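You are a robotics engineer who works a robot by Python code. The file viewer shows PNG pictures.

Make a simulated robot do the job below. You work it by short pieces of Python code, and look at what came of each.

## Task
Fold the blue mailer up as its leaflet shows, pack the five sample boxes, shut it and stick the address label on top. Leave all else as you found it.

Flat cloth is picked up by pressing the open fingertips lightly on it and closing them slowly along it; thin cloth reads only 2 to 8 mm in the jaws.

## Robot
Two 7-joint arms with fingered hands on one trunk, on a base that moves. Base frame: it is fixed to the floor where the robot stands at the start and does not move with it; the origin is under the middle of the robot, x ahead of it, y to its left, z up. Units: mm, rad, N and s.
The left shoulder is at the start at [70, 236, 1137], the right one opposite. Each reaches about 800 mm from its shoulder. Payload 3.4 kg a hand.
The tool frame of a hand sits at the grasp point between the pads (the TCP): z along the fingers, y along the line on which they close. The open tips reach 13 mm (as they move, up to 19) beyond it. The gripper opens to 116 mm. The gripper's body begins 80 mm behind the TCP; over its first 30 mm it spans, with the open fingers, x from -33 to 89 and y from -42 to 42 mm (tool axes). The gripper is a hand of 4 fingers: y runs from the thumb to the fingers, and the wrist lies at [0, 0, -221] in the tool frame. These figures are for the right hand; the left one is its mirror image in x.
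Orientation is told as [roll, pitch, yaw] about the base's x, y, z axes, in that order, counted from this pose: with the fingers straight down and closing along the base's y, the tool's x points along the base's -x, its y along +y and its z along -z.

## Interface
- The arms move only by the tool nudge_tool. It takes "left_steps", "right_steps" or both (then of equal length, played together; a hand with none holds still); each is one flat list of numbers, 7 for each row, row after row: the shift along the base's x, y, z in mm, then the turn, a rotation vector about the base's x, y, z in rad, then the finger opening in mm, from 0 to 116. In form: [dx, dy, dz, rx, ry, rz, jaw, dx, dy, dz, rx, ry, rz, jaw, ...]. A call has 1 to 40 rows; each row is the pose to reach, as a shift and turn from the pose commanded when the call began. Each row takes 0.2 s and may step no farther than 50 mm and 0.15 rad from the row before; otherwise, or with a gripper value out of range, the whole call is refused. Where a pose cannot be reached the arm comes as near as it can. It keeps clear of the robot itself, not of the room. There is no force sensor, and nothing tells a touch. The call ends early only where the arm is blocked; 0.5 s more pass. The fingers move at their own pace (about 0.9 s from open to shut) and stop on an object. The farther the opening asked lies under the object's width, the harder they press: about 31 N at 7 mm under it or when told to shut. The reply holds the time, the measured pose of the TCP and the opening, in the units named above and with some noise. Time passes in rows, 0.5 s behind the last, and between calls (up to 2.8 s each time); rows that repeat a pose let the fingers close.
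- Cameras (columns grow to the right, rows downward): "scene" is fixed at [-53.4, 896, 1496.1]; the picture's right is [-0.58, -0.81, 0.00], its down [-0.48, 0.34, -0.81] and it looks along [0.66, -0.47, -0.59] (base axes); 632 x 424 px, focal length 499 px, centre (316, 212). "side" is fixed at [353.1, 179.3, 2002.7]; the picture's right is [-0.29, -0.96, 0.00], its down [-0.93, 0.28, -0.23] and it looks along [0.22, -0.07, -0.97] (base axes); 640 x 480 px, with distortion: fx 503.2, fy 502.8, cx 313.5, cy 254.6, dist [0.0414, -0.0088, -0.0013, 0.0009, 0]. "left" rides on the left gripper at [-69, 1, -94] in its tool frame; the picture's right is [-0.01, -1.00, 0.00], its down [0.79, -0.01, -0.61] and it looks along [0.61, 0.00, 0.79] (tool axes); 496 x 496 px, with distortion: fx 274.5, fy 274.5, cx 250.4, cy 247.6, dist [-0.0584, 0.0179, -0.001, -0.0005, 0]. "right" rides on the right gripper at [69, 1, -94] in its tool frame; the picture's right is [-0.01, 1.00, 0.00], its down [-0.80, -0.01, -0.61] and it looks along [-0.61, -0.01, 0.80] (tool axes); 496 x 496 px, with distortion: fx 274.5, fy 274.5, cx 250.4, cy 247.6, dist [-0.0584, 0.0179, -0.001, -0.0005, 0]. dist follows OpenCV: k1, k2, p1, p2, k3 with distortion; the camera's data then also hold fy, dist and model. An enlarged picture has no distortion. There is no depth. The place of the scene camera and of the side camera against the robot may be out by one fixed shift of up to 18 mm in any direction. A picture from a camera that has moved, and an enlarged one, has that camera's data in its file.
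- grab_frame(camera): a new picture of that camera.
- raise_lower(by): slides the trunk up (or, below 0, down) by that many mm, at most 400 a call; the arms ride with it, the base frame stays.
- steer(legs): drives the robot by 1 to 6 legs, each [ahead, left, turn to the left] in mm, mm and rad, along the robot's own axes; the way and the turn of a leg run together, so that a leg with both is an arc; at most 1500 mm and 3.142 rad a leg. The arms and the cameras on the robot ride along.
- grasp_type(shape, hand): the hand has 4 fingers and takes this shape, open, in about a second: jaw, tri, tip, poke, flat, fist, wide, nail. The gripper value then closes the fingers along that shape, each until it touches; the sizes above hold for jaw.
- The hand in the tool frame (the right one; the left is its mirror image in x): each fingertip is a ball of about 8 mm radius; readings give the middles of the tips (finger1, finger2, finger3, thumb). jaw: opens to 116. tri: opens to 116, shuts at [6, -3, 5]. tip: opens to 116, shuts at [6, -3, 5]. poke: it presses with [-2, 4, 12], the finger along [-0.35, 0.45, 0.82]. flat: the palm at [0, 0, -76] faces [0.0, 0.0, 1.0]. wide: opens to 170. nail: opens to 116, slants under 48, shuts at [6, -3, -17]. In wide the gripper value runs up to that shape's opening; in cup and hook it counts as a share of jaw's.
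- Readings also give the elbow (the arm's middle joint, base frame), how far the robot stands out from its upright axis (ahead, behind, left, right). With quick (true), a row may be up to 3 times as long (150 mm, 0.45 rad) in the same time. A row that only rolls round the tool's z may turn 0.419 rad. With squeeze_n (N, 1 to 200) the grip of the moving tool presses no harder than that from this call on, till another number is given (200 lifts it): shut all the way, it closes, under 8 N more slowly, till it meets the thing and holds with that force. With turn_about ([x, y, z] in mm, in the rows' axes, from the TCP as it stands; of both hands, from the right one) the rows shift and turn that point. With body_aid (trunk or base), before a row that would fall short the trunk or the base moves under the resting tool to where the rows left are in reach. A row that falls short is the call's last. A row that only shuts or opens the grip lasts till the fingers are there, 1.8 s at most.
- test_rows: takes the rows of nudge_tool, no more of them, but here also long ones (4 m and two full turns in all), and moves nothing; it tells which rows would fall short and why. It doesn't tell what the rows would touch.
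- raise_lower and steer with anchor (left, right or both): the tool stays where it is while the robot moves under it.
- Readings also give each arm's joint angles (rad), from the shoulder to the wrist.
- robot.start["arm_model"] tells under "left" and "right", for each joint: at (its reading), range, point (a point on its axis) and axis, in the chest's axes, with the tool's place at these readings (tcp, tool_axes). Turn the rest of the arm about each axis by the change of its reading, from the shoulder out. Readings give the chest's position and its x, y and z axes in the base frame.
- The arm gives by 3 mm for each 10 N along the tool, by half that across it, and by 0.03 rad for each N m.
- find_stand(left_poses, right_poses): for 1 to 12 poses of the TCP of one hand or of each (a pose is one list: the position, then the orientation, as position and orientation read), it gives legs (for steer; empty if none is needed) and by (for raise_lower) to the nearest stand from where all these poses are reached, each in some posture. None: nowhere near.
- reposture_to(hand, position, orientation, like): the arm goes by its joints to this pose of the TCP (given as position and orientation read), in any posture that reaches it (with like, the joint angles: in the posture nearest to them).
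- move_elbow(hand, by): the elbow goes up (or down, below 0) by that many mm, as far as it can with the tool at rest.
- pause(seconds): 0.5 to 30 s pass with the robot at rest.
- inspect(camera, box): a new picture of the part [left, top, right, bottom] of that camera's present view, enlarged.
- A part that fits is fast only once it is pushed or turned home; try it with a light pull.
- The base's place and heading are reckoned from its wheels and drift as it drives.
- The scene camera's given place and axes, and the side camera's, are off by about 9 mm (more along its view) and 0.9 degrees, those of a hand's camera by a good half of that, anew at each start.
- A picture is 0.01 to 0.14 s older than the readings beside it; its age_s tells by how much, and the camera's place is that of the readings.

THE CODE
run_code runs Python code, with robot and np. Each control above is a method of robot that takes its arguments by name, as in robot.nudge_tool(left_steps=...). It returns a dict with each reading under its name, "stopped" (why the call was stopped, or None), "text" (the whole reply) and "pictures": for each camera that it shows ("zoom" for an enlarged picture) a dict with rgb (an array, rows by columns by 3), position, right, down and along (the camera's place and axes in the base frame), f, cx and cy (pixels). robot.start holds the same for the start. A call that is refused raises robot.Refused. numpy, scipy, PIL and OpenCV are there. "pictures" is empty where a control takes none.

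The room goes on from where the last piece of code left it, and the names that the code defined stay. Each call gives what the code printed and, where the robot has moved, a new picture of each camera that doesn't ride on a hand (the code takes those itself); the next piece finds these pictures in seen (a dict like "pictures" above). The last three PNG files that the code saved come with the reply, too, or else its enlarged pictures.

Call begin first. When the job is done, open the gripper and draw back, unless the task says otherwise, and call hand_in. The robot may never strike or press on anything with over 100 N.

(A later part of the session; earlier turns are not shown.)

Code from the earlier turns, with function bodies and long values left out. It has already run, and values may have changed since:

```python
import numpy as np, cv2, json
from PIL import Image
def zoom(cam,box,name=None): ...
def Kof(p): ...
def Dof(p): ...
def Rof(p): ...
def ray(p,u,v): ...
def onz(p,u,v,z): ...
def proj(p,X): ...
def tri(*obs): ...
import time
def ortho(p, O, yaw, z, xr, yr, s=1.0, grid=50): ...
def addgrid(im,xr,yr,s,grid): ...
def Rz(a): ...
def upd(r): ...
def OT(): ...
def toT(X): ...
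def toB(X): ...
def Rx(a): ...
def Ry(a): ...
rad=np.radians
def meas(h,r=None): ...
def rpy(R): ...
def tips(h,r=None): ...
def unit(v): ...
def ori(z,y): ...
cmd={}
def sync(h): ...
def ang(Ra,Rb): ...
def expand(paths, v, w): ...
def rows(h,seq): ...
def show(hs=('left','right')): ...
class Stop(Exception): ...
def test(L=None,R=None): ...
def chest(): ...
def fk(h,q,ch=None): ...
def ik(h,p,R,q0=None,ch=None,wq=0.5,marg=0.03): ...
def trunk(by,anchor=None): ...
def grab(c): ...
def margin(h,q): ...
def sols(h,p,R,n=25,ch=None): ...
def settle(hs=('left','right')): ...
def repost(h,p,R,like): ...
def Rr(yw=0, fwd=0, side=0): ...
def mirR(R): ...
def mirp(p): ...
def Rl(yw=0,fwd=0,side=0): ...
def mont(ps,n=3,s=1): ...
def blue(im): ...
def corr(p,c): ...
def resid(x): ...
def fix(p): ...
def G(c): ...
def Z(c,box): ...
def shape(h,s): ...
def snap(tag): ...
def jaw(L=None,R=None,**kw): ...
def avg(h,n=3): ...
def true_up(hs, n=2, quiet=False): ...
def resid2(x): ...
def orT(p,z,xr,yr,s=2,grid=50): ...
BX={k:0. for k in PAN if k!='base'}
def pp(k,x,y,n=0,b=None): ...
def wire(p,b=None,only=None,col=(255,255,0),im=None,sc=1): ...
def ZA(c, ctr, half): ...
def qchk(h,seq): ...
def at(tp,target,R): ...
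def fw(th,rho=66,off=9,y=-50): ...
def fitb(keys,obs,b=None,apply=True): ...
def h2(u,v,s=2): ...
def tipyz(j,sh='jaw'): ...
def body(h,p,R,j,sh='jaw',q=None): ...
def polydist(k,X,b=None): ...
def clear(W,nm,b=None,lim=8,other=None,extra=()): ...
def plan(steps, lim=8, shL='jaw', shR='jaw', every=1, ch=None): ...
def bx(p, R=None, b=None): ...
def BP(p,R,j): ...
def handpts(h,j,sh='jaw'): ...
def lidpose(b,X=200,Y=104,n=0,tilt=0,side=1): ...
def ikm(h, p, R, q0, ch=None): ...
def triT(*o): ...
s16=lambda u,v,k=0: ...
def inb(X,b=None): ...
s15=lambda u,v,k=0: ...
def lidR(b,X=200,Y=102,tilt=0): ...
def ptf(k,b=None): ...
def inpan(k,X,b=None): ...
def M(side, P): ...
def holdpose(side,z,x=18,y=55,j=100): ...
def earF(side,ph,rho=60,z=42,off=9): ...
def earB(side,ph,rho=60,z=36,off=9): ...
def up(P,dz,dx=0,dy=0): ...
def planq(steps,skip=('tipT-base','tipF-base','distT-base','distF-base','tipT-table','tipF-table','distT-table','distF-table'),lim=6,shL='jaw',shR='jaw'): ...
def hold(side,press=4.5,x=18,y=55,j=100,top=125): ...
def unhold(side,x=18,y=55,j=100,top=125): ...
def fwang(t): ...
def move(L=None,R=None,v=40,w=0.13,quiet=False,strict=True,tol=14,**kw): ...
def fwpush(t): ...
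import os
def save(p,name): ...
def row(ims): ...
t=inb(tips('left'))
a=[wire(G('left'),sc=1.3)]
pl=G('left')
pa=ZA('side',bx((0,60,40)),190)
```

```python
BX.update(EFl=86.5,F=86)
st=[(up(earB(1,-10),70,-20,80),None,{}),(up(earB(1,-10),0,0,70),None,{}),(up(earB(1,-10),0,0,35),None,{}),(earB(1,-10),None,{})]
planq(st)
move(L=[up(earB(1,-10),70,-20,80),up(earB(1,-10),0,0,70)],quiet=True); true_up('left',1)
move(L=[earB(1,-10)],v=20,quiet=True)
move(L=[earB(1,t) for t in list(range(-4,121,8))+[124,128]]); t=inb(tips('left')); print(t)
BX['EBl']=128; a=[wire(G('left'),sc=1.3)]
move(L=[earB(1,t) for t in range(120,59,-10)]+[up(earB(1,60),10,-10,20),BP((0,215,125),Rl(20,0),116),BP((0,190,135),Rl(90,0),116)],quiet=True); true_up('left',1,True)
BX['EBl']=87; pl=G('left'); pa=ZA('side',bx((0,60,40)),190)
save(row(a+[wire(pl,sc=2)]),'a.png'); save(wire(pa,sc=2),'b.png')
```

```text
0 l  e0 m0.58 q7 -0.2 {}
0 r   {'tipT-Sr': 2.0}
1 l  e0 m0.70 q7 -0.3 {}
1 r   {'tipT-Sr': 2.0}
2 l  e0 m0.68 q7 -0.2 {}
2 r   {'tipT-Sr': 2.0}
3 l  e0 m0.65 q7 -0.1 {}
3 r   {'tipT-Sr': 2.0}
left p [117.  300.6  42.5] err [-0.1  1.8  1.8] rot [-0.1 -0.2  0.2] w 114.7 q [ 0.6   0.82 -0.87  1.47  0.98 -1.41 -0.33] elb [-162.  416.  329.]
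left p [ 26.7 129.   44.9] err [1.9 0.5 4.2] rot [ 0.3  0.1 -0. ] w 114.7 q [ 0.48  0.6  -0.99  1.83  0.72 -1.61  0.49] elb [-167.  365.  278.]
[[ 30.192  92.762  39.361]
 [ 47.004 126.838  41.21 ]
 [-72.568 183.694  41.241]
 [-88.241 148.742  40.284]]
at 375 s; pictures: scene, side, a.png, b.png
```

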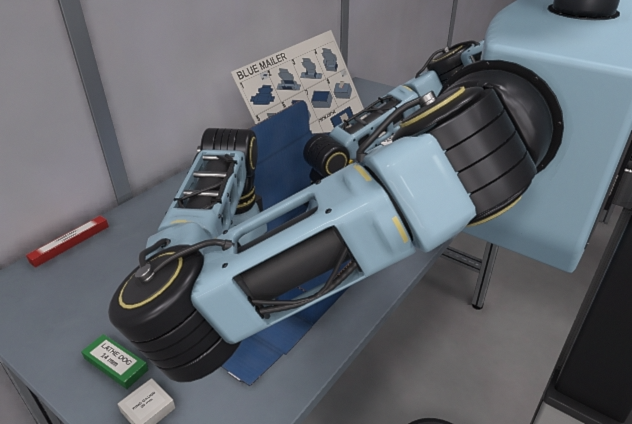

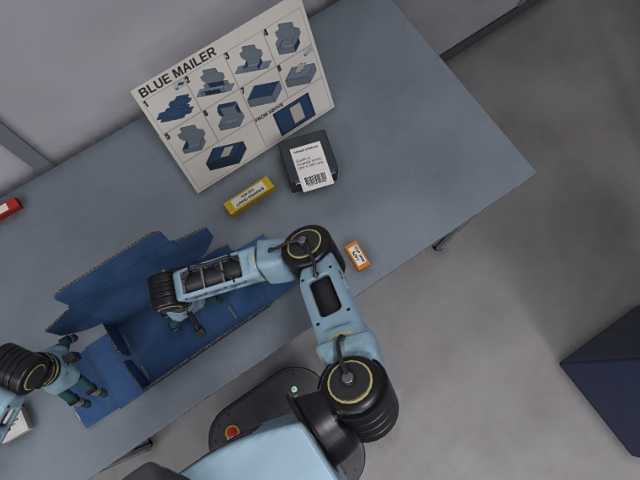

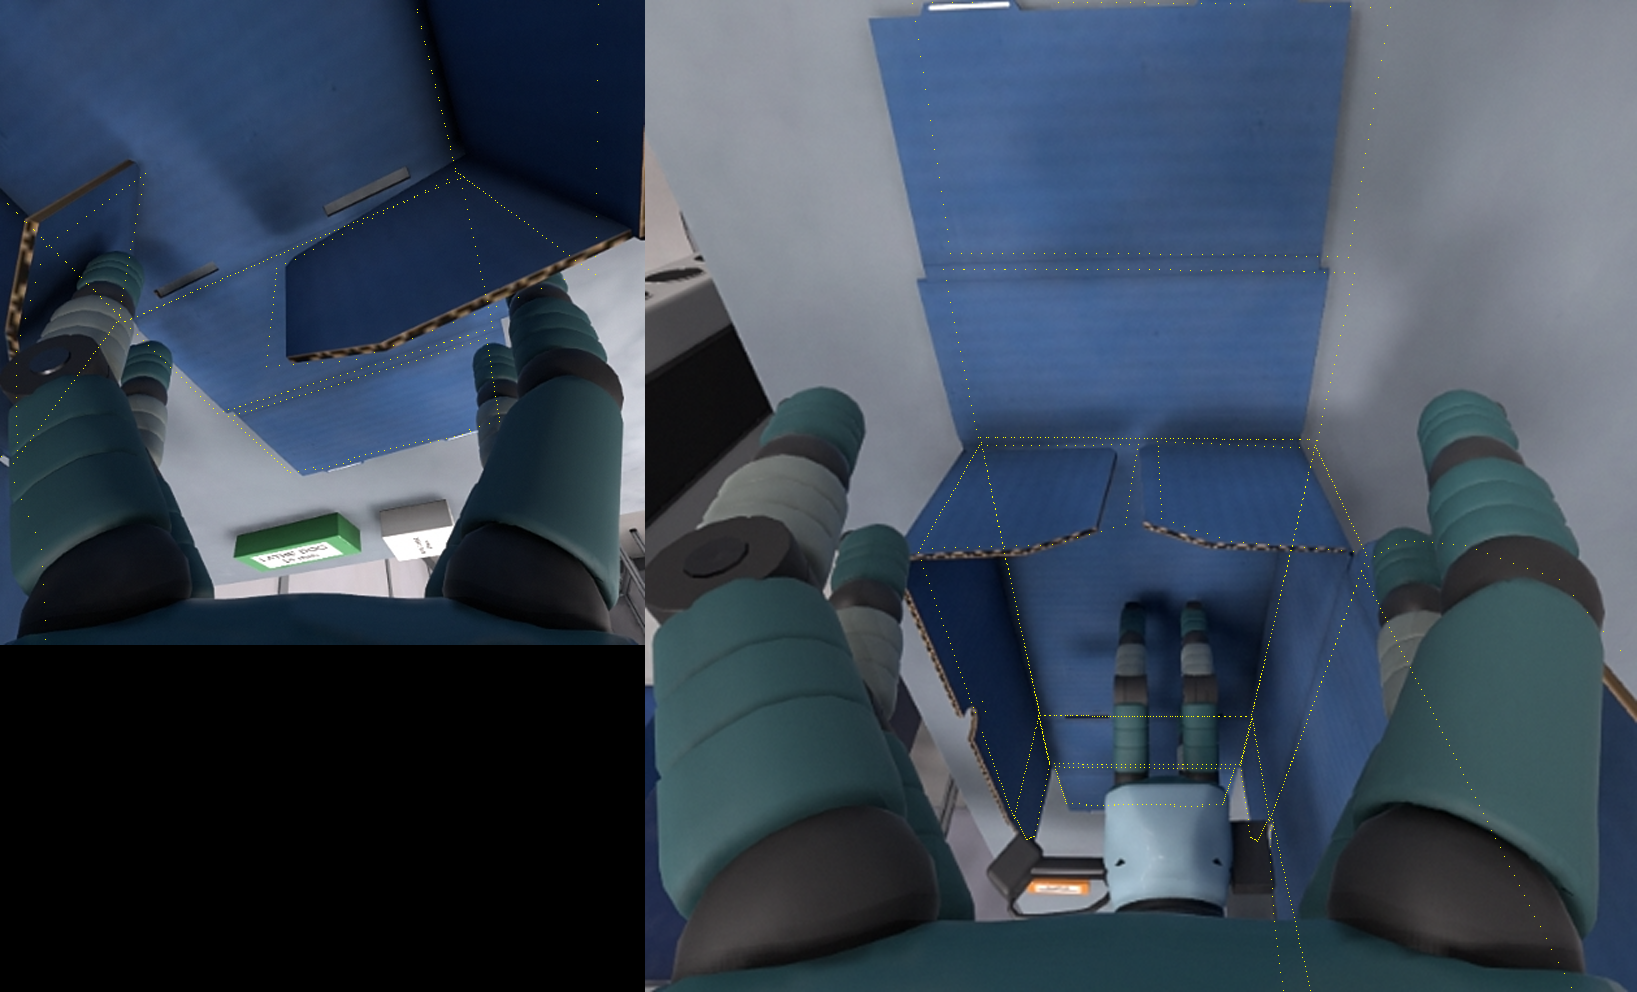

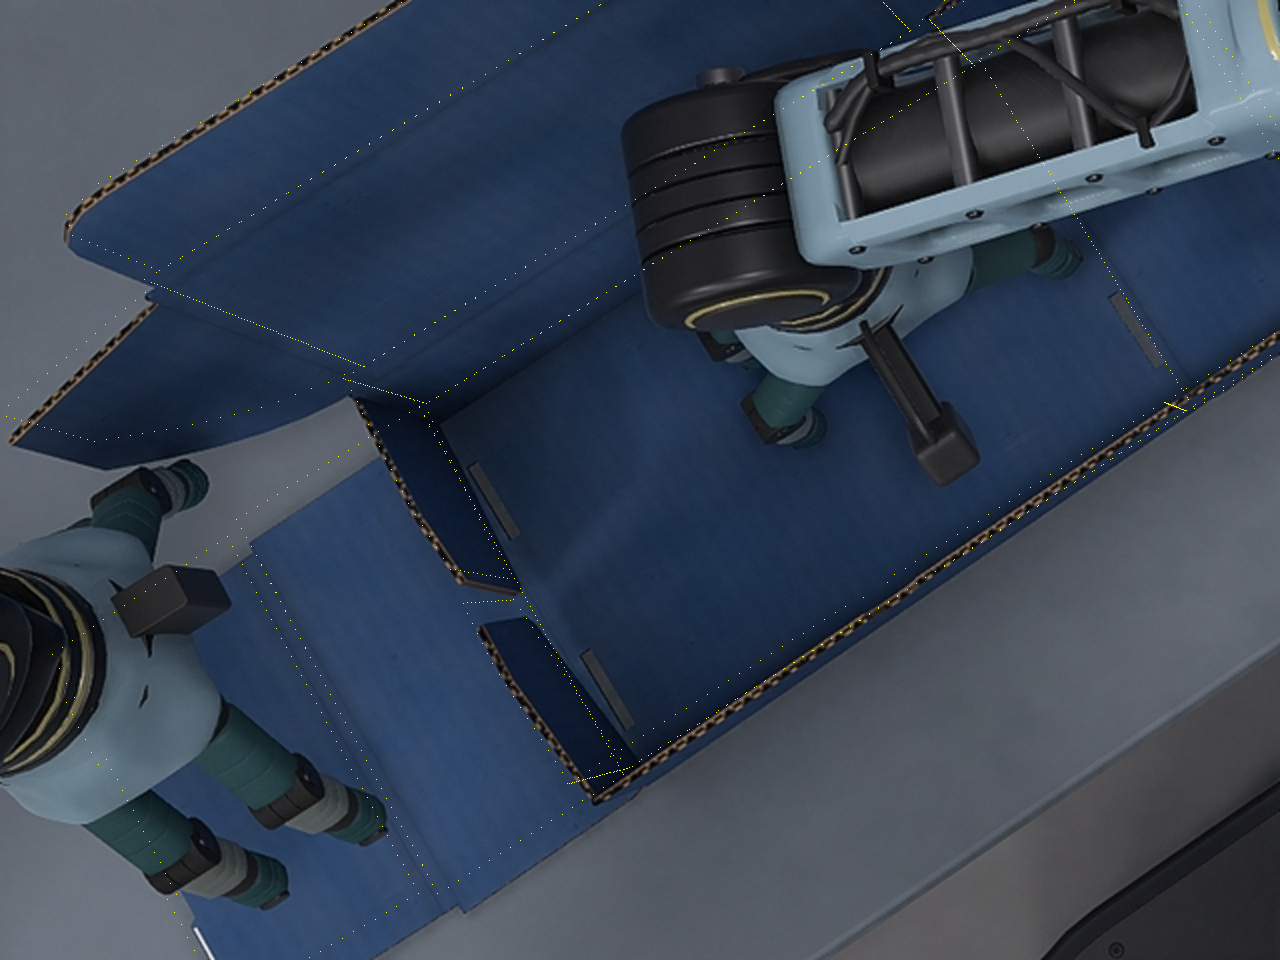

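```python
def OB(p,lst,s=2,dx=0): return [(p,k,h2(u-dx,v,s)) for k,(u,v) in lst]
fitb(['x','y','yaw','F','B','L','EFl','EBl'],OB(pl,[(('Il',-75,285),(869,19)),(('Sl',-82,203.5),(918,280)),(('Sl',82,203.5),(1329,268)),(('EFl',-141,199),(1098,527)),(('EFl',-84,199),(1116,452)),(('EBl',141,199),(1144,523)),(('EBl',84.5,199),(1140,449)),(('B',156.5,122),(1352,551)),(('F',-149,0),(975,725))],2,645)
 +OB(pa,[(('Dl',287,182),(10,440)),(('Sl',82,203.5),(250,543)),(('Sl',-82,203.5),(465,913)),(('F',-158,122),(595,802)),(('base',-43,-119.5),(1136,329)),(('EFl',-141,199),(481,628)),(('EBl',141,199),(462,580))]))
save(row([wire(pl,sc=1.6),wire(pa,sc=1.6)]),'a.png')
```

```text
{'x': 40.5, 'y': -11.5, 'yaw': 0.9, 'F': 84.6, 'B': 86.8, 'L': -0.1, 'EFl': 85.9, 'EBl': 87.0} resid mm [ 1.   1.8 -0.1  1.  -1.4  1.  -0.3  1.2  0.9 -1.4  0.3  1.4 -0.5 -0.6 -1.  -0.4 -0.5 -8.3 -0.5  0.2 -0.6  1.1 -0.3 -0.2 -0.1 -0.3  0.7 -0.8 -0.7 -1.2 -0.5
  0.2]
at 375 s; pictures: a.png
```

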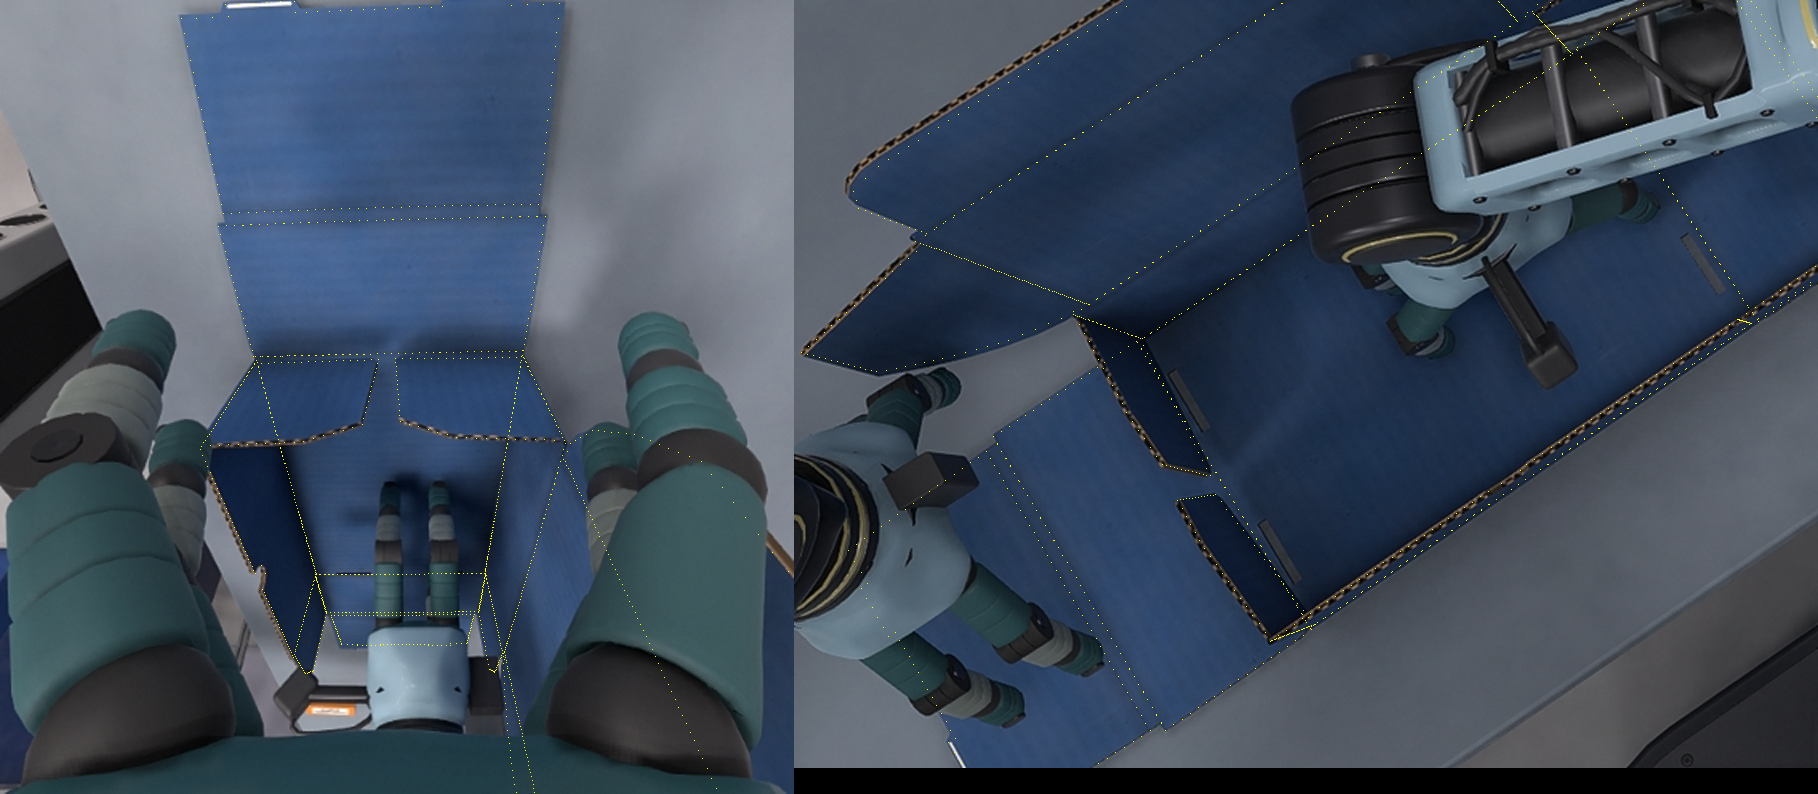

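```python
BX.update(F=85,B=87.5,L=-1)
unhold(-1)
move(R=[M(-1,((-60,200,120),Rl(0,0),0))],quiet=True,squeeze_n=3)
st=[(holdpose(1,10,16,42,116),None,{})]+[(None,earF(-1,t),{'EFr':max(t,0)}) for t in (-32,60,127)]+[(None,earB(-1,t),{'EFr':87,'EBr':max(t,0)}) for t in (-10,60,128)]
planq(st)
move(L=[BP((-10,160,135),Rl(30,0),116)],quiet=True)
hold(1,press=6,x=16,y=42,j=116); print(inb(tips('left')))
move(R=[M(-1,((-70,200,115),Rl(-90,0),0)),M(-1,((-100,195,112),Rl(-140,0),0)),up(earF(-1,-32),60),earF(-1,-32)],quiet=True); true_up('right',1)
move(R=[earF(-1,t) for t in list(range(-24,121,8))+[124,128]]); t=inb(tips('right')); print(t)
move(R=[earF(-1,t) for t in range(120,59,-10)]+[up(earF(-1,60),70)],quiet=True)
BX['EFr']=87; pb=G('right'); pl=G('left')
save(row([wire(pb,sc=1.6),wire(pl,sc=1.6)]),'a.png')
```

```text
0 l  e0 m0.59 q7 -0.5 {}
1 r {'EFr': 0} e0 m0.26 q7 2.1 {}
2 r {'EFr': 60} e0 m0.55 q7 1.6 {'tipT-EFr': -2.0, 'distT-EFr': -4.0, 'tipF-EFr': -2.0, 'distF-EFr': -2.0}
3 r {'EFr': 127} e0 m0.62 q7 0.5 {'tipT-EFr': 2.0, 'distT-EFr': 2.0, 'tipF-EFr': 2.0, 'distF-EFr': 2.0}
4 r {'EFr': 87, 'EBr': 0} e0 m0.75 q7 -0.1 {'distF-EBr': 5.0}
5 r {'EFr': 87, 'EBr': 60} e0 m0.68 q7 0.3 {'tipF-EBr': -1.0, 'distF-EBr': -2.0}
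6 r {'EFr': 87, 'EBr': 128} e0 m0.64 q7 0.7 {'tipF-EBr': 1.0, 'distF-EBr': 1.0}
left p [54.4 29.7 13.4] err [-1.4 -1.   4.8] rot [-0.   0.1  0.2] w 114.6 q [ 0.67  0.28 -1.21  1.45  0.72 -1.49 -0.51] elb [-116.  280.  281.]
[[ -4.291 -25.249   9.519]
 [ 33.71  -25.214   9.881]
 [ 33.439 107.185   9.381]
 [ -4.666 108.35    8.219]]
right p [ -89.7 -193.7   45.9] err [ 1.9  0.2 -0.1] rot [-0.1 -0.   0.3] w 0.0 q [ 0.72  1.05 -1.53  2.26  0.78 -1.32  2.15] elb [-189. -466.  362.]
right p [  25.7 -118.3   45.3] err [-0.   0.6 -0.7] rot [0.1 0.1 0.1] w 0.0 q [ 1.05  0.64 -1.66  1.8   1.06 -1.29  0.56] elb [ -90. -388.  364.]
[[ -22.053  -86.504   40.358]
 [  -0.463 -117.233   40.845]
 [  -8.689 -125.216   39.942]
 [ -31.945  -94.147   40.858]]
at 405 s; pictures: scene, side, a.png
```

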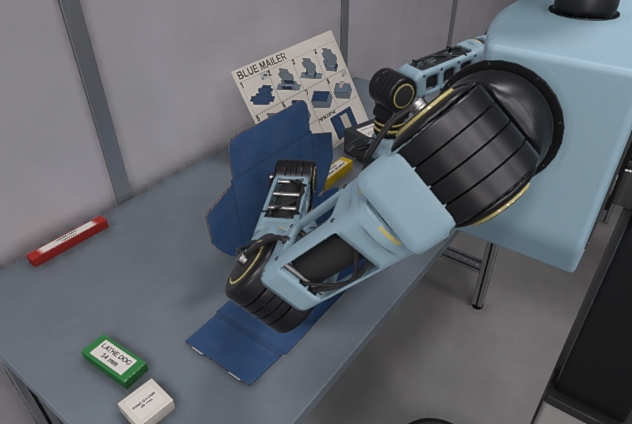

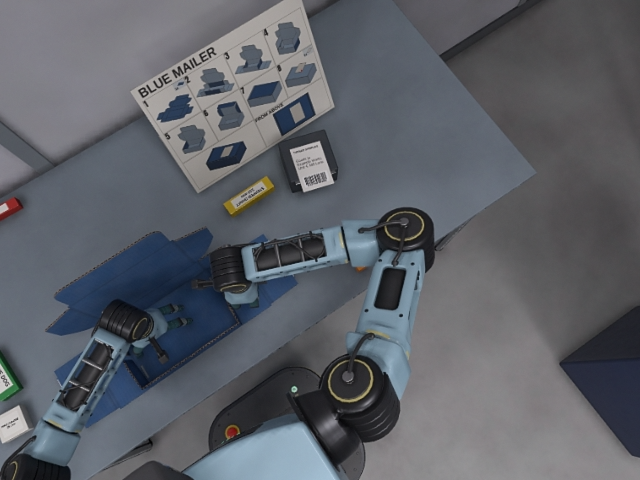

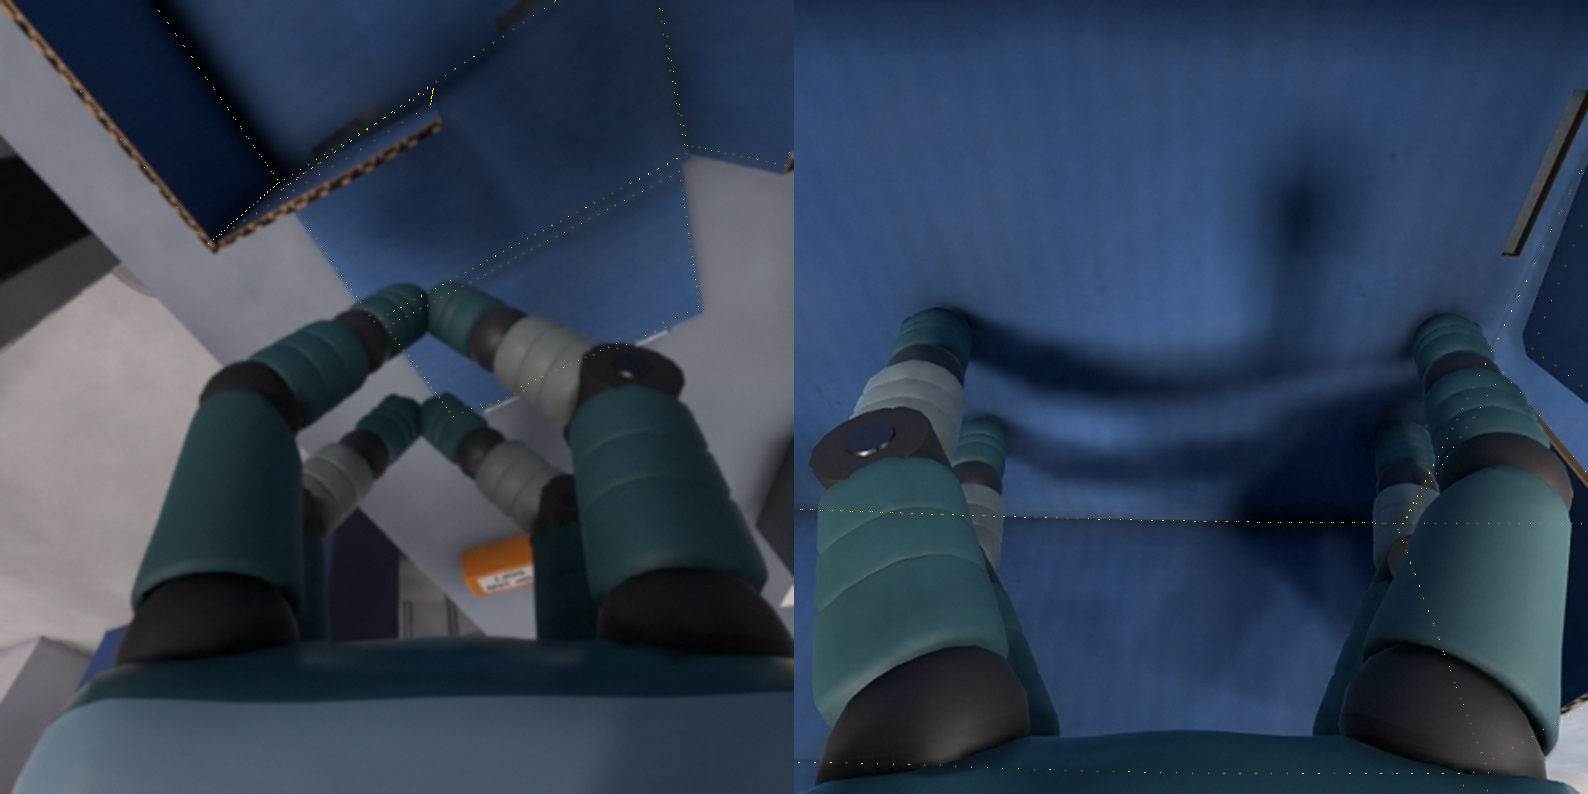

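```python
move(R=[earF(-1,60)]+[earF(-1,t) for t in list(range(70,125,9))+[128,132]],quiet=True)
move(R=[earF(-1,t) for t in range(120,59,-10)]+[up(earF(-1,60),70)],quiet=True)
move(R=[up(earB(-1,-10),70,-20,-80),up(earB(-1,-10),0,0,-70)],quiet=True); true_up('right',1)
move(R=[earB(-1,-10)],v=20,quiet=True)
move(R=[earB(-1,t) for t in list(range(-4,121,8))+[124,128]]); t=inb(tips('right')); print(t)
move(R=[earB(-1,t) for t in range(120,59,-10)]+[up(earB(-1,60),10,-10,-20),M(-1,((0,215,125),Rl(20,0),116)),M(-1,((0,170,135),Rl(90,-8),116))],quiet=True); true_up('right',1,True)
BX['EBr']=87; pb=G('right'); pa=ZA('side',bx((0,-20,40)),190)
save(wire(pb,sc=2),'a.png'); save(wire(pa,sc=2),'b.png')
```

```text
right p [ 113.1 -319.    41.2] err [1.3 1.  0.5] rot [ 0.1 -0.1  0.1] w 115.6 q [ 1.    0.93 -1.48  1.46  1.26 -1.18 -0.23] elb [-138. -443.  386.]
right p [  20.5 -150.    41.6] err [ 0.7 -0.6  0.9] rot [0.  0.2 0.1] w 115.4 q [ 0.93  0.74 -1.54  1.84  1.   -1.32  0.71] elb [-118. -406.  355.]
[[  28.538  -93.291   35.842]
 [  45.192 -127.009   36.665]
 [ -73.881 -182.582   36.461]
 [ -90.147 -149.902   37.736]]
at 431 s; pictures: scene, side, a.png, b.png
```

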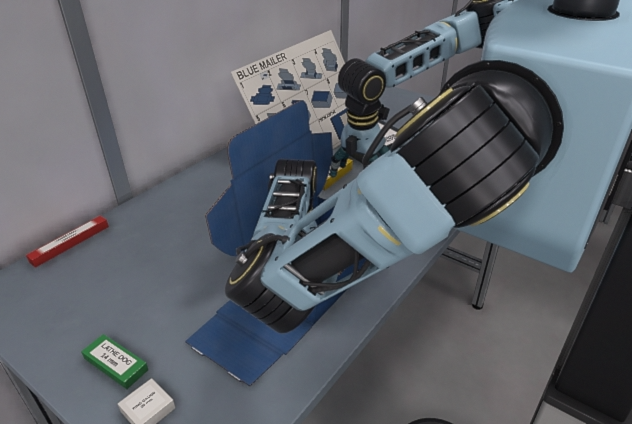

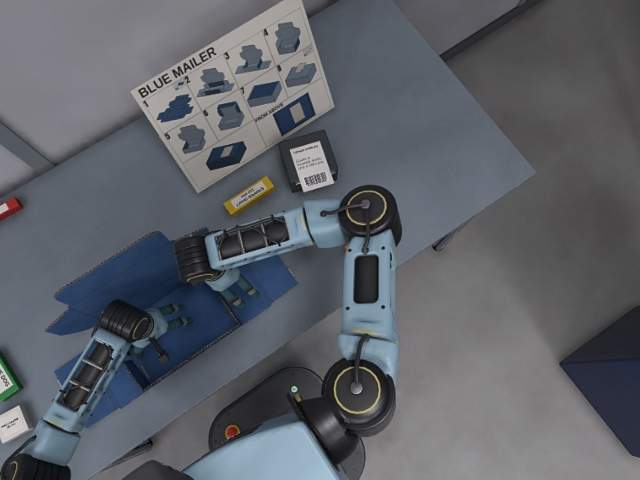

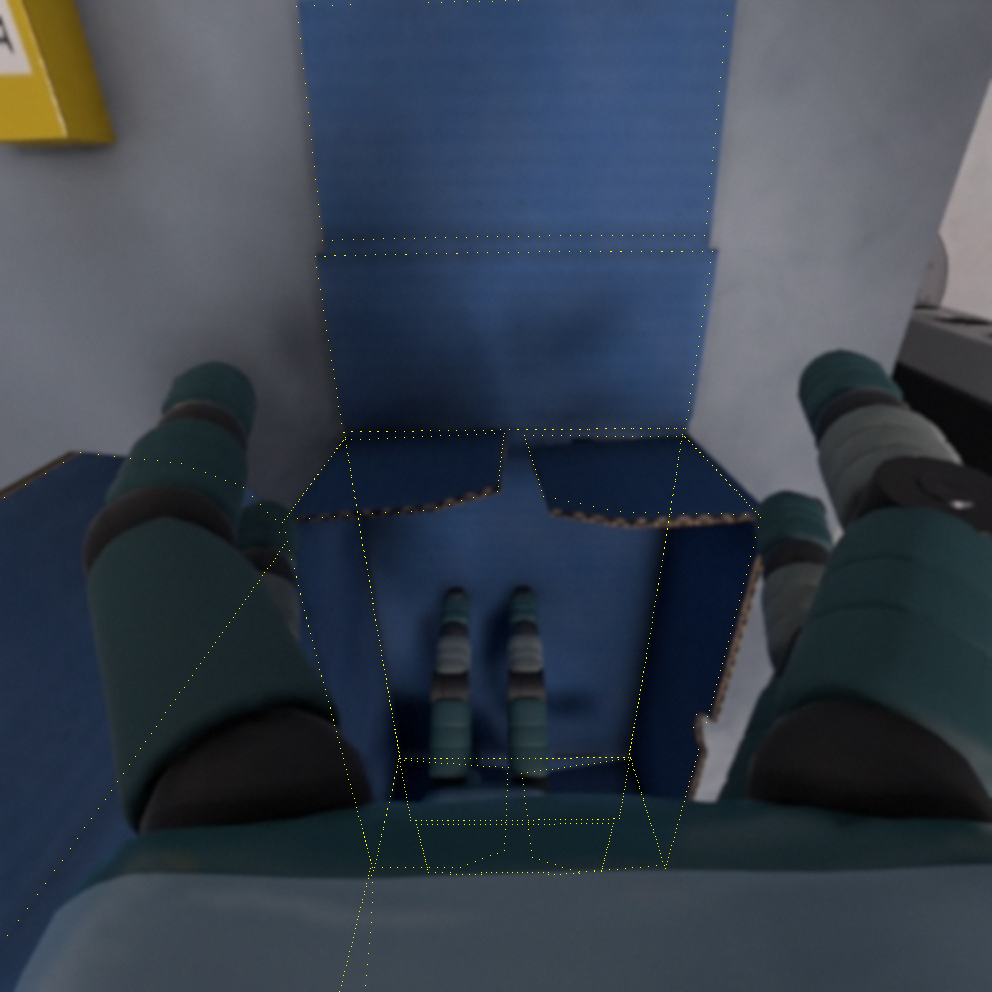

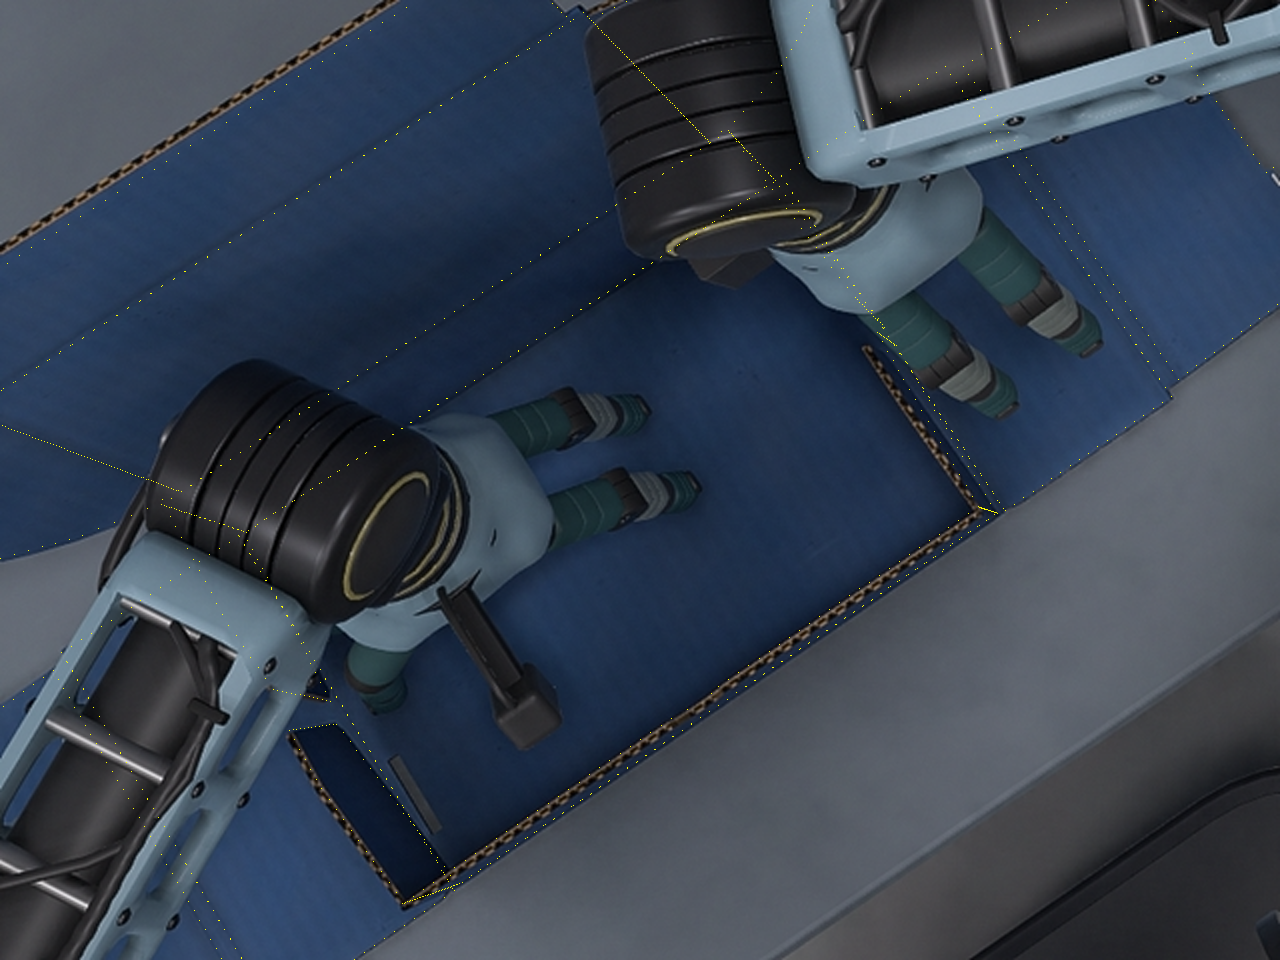

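```python
fitb(['F','B','EFr','EBr'],OB(pb,[(('EBr',141,-199),(499,490)),(('EFr',-141,-199),(549,512)),(('F',-158,-122),(757,517)),(('B',156.5,-122),(297,520))])+OB(pa,[(('F',-158,-122),(977,514)),(('F',-158,122),(404,907)),(('EFr',-141,-199),(866,348))]))
def RS(tilt,fwd=0):
    # left hand on the left side, wrist leaning outward by tilt; fingers (+y) are the inner pair
    t=rad(tilt); return Ry(rad(-fwd))@ori((0,-np.sin(t),-np.cos(t)),(0,-np.cos(t),np.sin(t)))
def sidept(S,A,rho,off=9,x=0):
    b=dict(BX); b.update(x=0,y=0,yaw=0,pitch=0,roll=0,Sl=S,Rl=A*.52,Il=A*.48); return pp('Il',x,209.5+rho,-off,b)
def SB(side,S,A): n='l' if side>0 else 'r'; return {'S'+n:S,'R'+n:A*.52,'I'+n:A*.48}
def hook(side,tip,tilt=65,j=70): R=RS(tilt); return M(side,(at((0,-(j/2+8),4.7),tip,R),R,j))
def hookS(side,S,x=-12): return hook(side,sidept(S,min(S,40)*0.85,62,x=x),np.interp(S,[10,85],[65,50]))
def pinchF(side,pitch=0,z=56,j=0):
    Rp=Ry(rad(pitch)); c=np.array([81.5,0,1]); X=-81-(z-5)/np.tan(rad(BX['F']))
    return M(side,(c+Rp@(np.array([X,0,z])-c),Rp@Rl(90,0),j))
def two(side,own,other): return (own,other) if side>0 else (other,own)
def rollpose(side,A,rho=55,tilt=0,j=None,x=0,S=90,back=134.2,push=0):
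    R=RS(tilt); tip=sidept(S,A,rho,9-push,x)
    if j is None: j=(back-tip[1])/np.cos(rad(tilt))-16
    return M(side,(at((0,j/2+8,4.7),tip,R),R,j))
side=-1
st=[(*two(side,hook(side,(-12,310,60)),pinchF(-side)),{}),(*two(side,hook(side,(-12,310,12)),pinchF(-side,22)),{}),(*two(side,hook(side,(-12,273,12)),holdpose(-side,10,16,42,116)),SB(side,6,5))]
for S in (15,30,50,70,85): st.append((*two(side,hookS(side,S),None),SB(side,S,min(S,40)*.85)))
for S,A,tl,j in ((45,0,45,70),(70,30,35,70),(90,35,25,70),(90,60,22,70),(90,80,20,64),(90,95,16,None),(90,110,10,None),(90,130,0,None),(90,150,-5,None),(90,165,-5,None),(90,180,0,None)):
    P=rollpose(side,A,55,tl,j,S=S); print(A,round(P[2]),inb(P[0]).round(0)); st.append((*two(side,P,None),SB(side,S,A)))
planq(st)
```

```text
{'F': 83.9, 'B': 90.0, 'EFr': 91.8, 'EBr': 87.8} resid mm [ 2.  -0.1 -1.2  0.2  2.9 -0.1 -1.6 -0.3  1.2 -1.6  0.1 -0.1 -0.9 -1.6]
0 70 [   0. -264.   66.]
30 70 [  -0. -190.  116.]
35 70 [   0. -140.  122.]
60 70 [  -0. -120.  108.]
80 64 [   0. -108.   93.]
95 56 [   0. -101.   82.]
110 54 [   0. -101.   71.]
130 47 [   0. -103.   58.]
150 35 [  -0. -109.   45.]
165 22 [  -0. -115.   35.]
180 8 [  -0. -122.   29.]
0 l  e0 m0.59 q7 -1.5 {'tipT-F': -4.0, 'distT-F': 3.0, 'tipF-F': -4.0, 'distF-F': 1.0}
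0 r  e0 m0.56 q7 -2.0 {}
1 l  e0 m0.59 q7 -1.9 {'wrist-T': -1.0}
1 r  e0 m0.53 q7 -2.1 {}
2 l {'Sr': 6, 'Rr': 2.6, 'Ir': 2.4} e0 m0.71 q7 -0.3 {}
2 r {'Sr': 6, 'Rr': 2.6, 'Ir': 2.4} e0 m0.60 q7 -2.1 {'tipT-Ir': 1.0, 'distT-Ir': 2.0}
3 r {'Sr': 15, 'Rr': 6.63, 'Ir': 6.12} e0 m0.60 q7 -2.0 {'tipT-Ir': 0.0, 'distT-Ir': 3.0}
4 r {'Sr': 30, 'Rr': 13.26, 'Ir': 12.24} e0 m0.61 q7 -1.8 {'tipT-Ir': 0.0}
5 r {'Sr': 50, 'Rr': 17.68, 'Ir': 16.32} e0 m0.72 q7 -1.5 {'tipT-Ir': 0.0}
6 r {'Sr': 70, 'Rr': 17.68, 'Ir': 16.32} e0 m0.58 q7 -1.2 {'tipT-Ir': 0.0}
7 r {'Sr': 85, 'Rr': 17.68, 'Ir': 16.32} e0 m0.54 q7 -1.0 {'tipT-Ir': 0.0}
8 r {'Sr': 45, 'Rr': 0.0, 'Ir': 0.0} e0 m0.85 q7 -1.7 {'tipF-Ir': 0.0, 'distF-Ir': -7.0}
9 r {'Sr': 70, 'Rr': 15.600000000000001, 'Ir': 14.399999999999999} e0 m0.68 q7 -1.2 {'tipF-Ir': 0.0, 'distF-Ir': 5.0}
10 r {'Sr': 90, 'Rr': 18.2, 'Ir': 16.8} e0 m0.58 q7 -0.8 {'tipF-Ir': 0.0}
11 r {'Sr': 90, 'Rr': 31.200000000000003, 'Ir': 28.799999999999997} e0 m0.60 q7 -0.8 {'tipF-Ir': 0.0}
12 r {'Sr': 90, 'Rr': 41.6, 'Ir': 38.4} e0 m0.64 q7 -0.7 {'tipF-Ir': 0.0}
13 r {'Sr': 90, 'Rr': 49.4, 'Ir': 45.6} e0 m0.65 q7 -0.7 {'tipT-EFr': 5.0, 'tipT-EBr': 1.0, 'tipT-Sr': 0.0, 'tipF-Ir': 0.0}
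14 r {'Sr': 90, 'Rr': 57.2, 'Ir': 52.8} e0 m0.60 q7 -0.6 {'tipT-EFr': 5.0, 'tipT-EBr': 1.0, 'tipT-Sr': 0.0, 'distT-Sr': 6.0, 'tipF-Ir': 0.0}
15 r {'Sr': 90, 'Rr': 67.60000000000001, 'Ir': 62.4} e0 m0.59 q7 -0.4 {'tipT-EFr': 5.0, 'tipT-EBr': 1.0, 'distT-EBr': 5.0, 'tipT-Sr': 0.0, 'distT-Sr': 4.0, 'tipF-Ir': 0.0}
16 r {'Sr': 90, 'Rr': 78.0, 'Ir': 72.0} e0 m0.60 q7 -0.4 {'tipT-EFr': 5.0, 'tipT-EBr': 1.0, 'distT-EBr': 5.0, 'tipT-Sr': 0.0, 'distT-Sr': 4.0, 'tipF-Ir': 0.0}
17 r {'Sr': 90, 'Rr': 85.8, 'Ir': 79.2} e0 m0.62 q7 -0.4 {'tipT-EFr': 5.0, 'tipT-EBr': 1.0, 'distT-EBr': 5.0, 'tipT-Sr': 0.0, 'distT-Sr': 5.0, 'tipF-Ir': 0.0}
18 r {'Sr': 90, 'Rr': 93.60000000000001, 'Ir': 86.39999999999999} e0 m0.72 q7 -0.5 {'tipT-EFr': 5.0, 'tipF-EFr': 1.0, 'tipT-EBr': 1.0, 'tipF-EBr': 5.0, 'tipT-Sr': 0.0, 'distT-Sr': 6.0, 'tipF-Ir': 0.0, 'distF-Ir': 6.0}
at 431 s; pictures: none, as the robot has not moved
```

```python
BX.update(F=84.5,B=88.5,L=-2,EFr=90,EBr=86)
def mv(side,own=None,other=None,**kw):
    L,R=two(side,own,other); return move(L=L,R=R,**kw)
def HN(side): return 'left' if side>0 else 'right'
side=-1
mv(side,[M(side,((-10,290,150),Rl(45,0),70)),M(side,((-12,310,130),RS(25),70)),hook(side,(-12,312,70)),hook(side,(-12,312,30))],quiet=True); true_up(HN(side),1)
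mv(side,None,[holdpose(-side,30,16,42,116),holdpose(-side,112,16,42,116),M(-side,((-30,20,118),Rl(45,0),60)),pinchF(-side,0,115,40)],quiet=True); true_up(HN(-side),1)
mv(side,None,[pinchF(-side,0,56,40)],v=20,quiet=True); mv(side,None,[pinchF(-side)]*2,squeeze_n=14,quiet=True)
mv(side,[hook(side,(-12,312,12.5))]*6,[pinchF(-side,p) for p in (3,7,11,15,19,22)])
pb=G(HN(side)); pa=ZA('side',bx((0,-20,40)),260); b=dict(BX)
save(row([pb,pa]),'a.png')
```

```text
right p [  32.  -311.3   69.4] err [-1.2 -1.5 -1.6] rot [-0.2  0.1 -0.4] w 69.5 q [ 0.69  1.07 -1.38  1.04  2.7  -1.33 -2.26] elb [-192. -472.  366.]
left p [-52.6 -12.4 114.2] err [-1.6  0.5 -0.8] rot [-0.1  0.2  0.2] w 39.5 q [ 0.91  0.34 -1.47  1.96  0.94 -1.68 -1.56] elb [-82. 291. 319.]
left p [-13.7 -12.8 113.2] err [-1.1 -0.5 -1.5] rot [ 0.1  0.  -0.1] w 0.0 q [ 0.94  0.23 -1.33  1.49  1.32 -1.72 -1.91] elb [-66. 265. 333.]
right p [  32.3 -310.6   51.4] err [-0.9 -0.9 -2.1] rot [ 0.1  0.1 -0.3] w 69.5 q [ 0.62  1.   -1.28  0.94  2.64 -1.37 -2.27] elb [-190. -458.  351.]
at 448 s; pictures: scene, side, a.png
```

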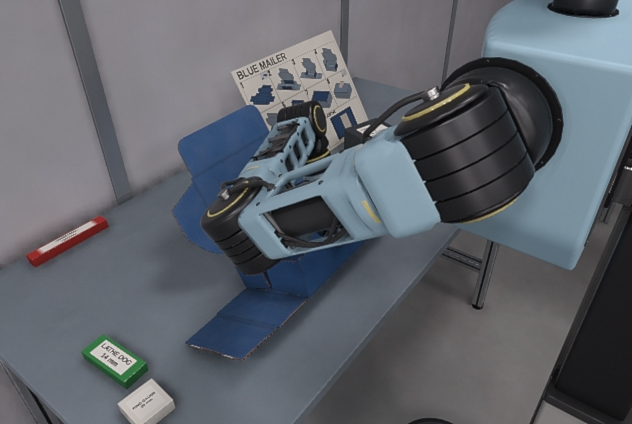

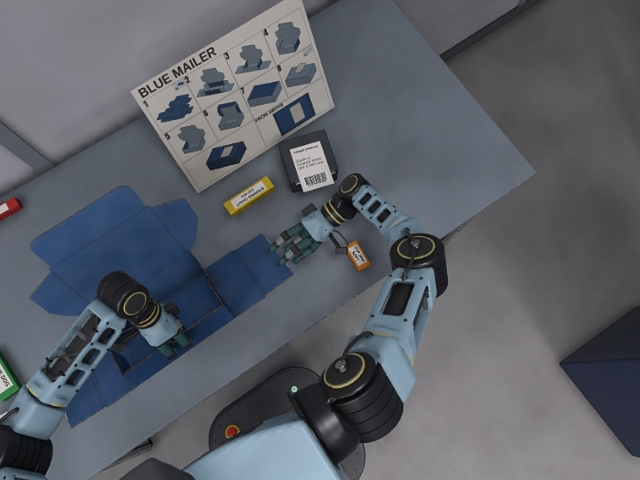

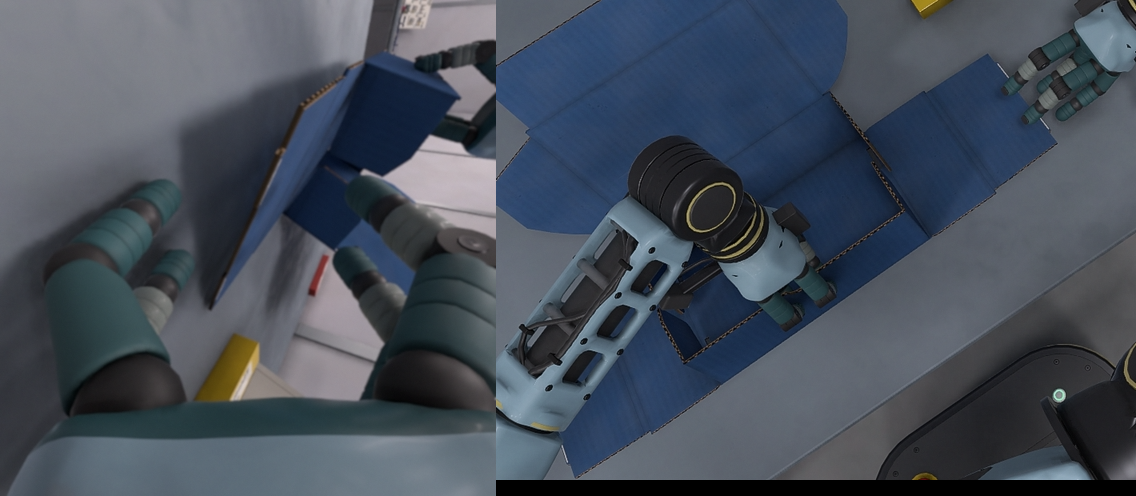

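```python
mv(side,[hook(side,(-12,300,14)),hook(side,(-12,271,14))],v=12); print(inb(tips(HN(side))))
mv(side,None,[pinchF(-side,p) for p in (18,14,10,6,3,0)],quiet=True); mv(side,None,[pinchF(-side,0,56,40)]*2,quiet=True)
mv(side,None,[pinchF(-side,0,115,40),M(-side,((-30,20,118),Rl(45,0),80)),holdpose(-side,112,14,42,116),holdpose(-side,36,14,42,116)],quiet=True,squeeze_n=2); true_up(HN(-side),1,True)
mv(side,None,[holdpose(-side,17,14,42,116),holdpose(-side,8.5,14,42,116)],v=6); print(inb(tips(HN(-side))))
BX.update(SB(side,6,3))
pb=G(HN(side)); pa=ZA('side',bx((0,-40,40)),260)
save(row([wire(pb,sc=1.6),wire(pa,sc=1.6)]),'a.png')
```

```text
right p [  31.  -269.9   53.8] err [-1.6 -1.2 -1.2] rot [-0.   0.1 -0.3] w 69.5 q [ 0.51  1.01 -1.13  1.12  2.55 -1.25 -2.17] elb [-201. -462.  341.]
[[ -32.284 -235.377   91.223]
 [   5.109 -236.485   90.363]
 [   5.372 -272.71    13.246]
 [ -32.923 -271.575   13.214]]
left p [54.6 30.7 13.8] err [0.8 0.  5.3] rot [0.1 0.1 0.3] w 115.1 q [ 0.67  0.29 -1.21  1.45  0.73 -1.49 -0.52] elb [-115.  282.  278.]
[[ -4.107 -23.985   9.773]
 [ 34.497 -24.61   10.395]
 [ 33.988 108.99    9.528]
 [ -5.01  108.812  10.306]]
at 460 s; pictures: scene, side, a.png
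```

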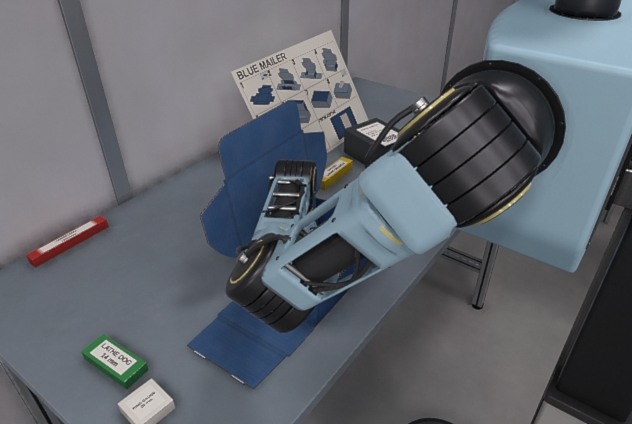

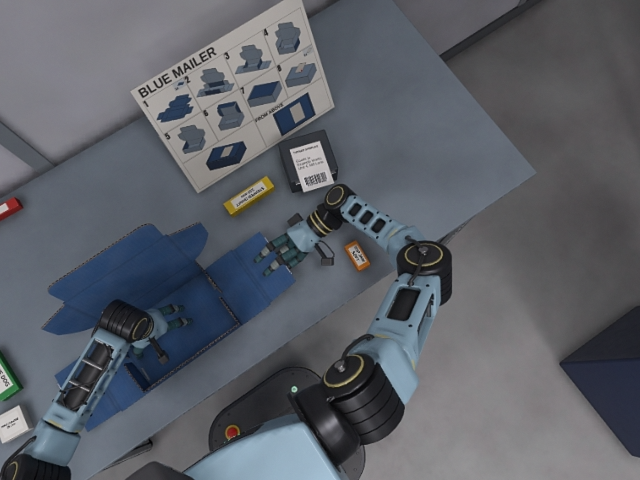

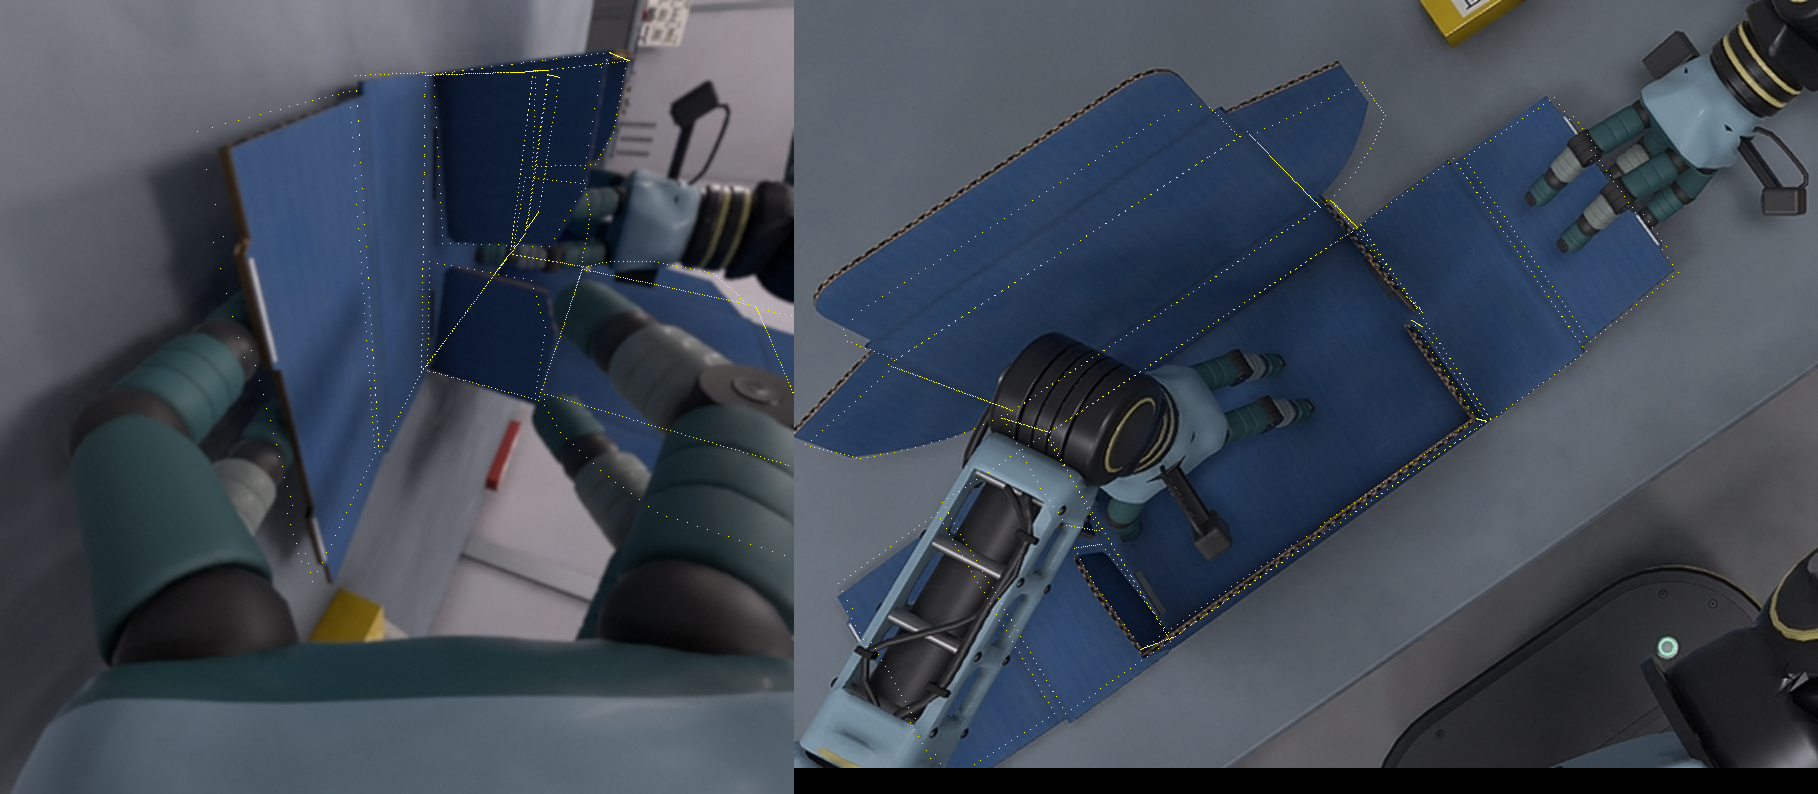

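```python
fitb(['x','y','yaw','F','B','L','EFr','EBr','Sr','Ir'],OB(pa,[(('Dr',287,-182),(1337,63)),(('L',316.5,-114),(1214,108)),(('L',316.5,114),(866,344)),(('Ir',75,-285),(1549,97)),(('Ir',-75,-285),(1674,267)),(('Sr',-82,-203.5),(1585,350)),(('Sl',-82,203.5),(1070,723)),(('Il',75,285),(838,598)),(('F',-158,122),(1144,656)),(('F',-158,-122),(1474,418)),(('EFr',-141,-199),(1408,326)),(('EBr',141,-199),(1411,308))],1.6,794)
+OB(pb,[(('Ir',-75,-285),(229,149)),(('Ir',75,-285),(331,581)),(('EBr',84.5,-199),(450,265)),(('EBr',141,-199),(549,290)),(('EFr',-84,-199),(448,237)),(('Sr',-82,-203.5),(360,82))],1.6))
pz=Z('right',[230,20,410,260])
save(row([wire(pz,sc=1.6),wire(pa,sc=1.6)]),'a.png')
```

```text
{'x': 36.8, 'y': -9.2, 'yaw': 2.1, 'F': 84.8, 'B': 84.8, 'L': -5.1, 'EFr': 91.9, 'EBr': 86.2, 'Sr': 7.1, 'Ir': 3.0} resid mm [ 0.1 -1.4  3.5 -1.1  0.3 -0.2 -2.2 -0.5 -0.4  1.6 -0.6  0.8  0.5  0.5  1.2  0.8  0.4  1.   1.   1.1 -1.4 -0.6 -8.2 -9.8 -0.3 -1.2 -0.1 -1.2 -6.1 -3.  -4.8
 -3.  -1.8  0.4  0.2 -2. ]
at 460 s; pictures: a.png
```

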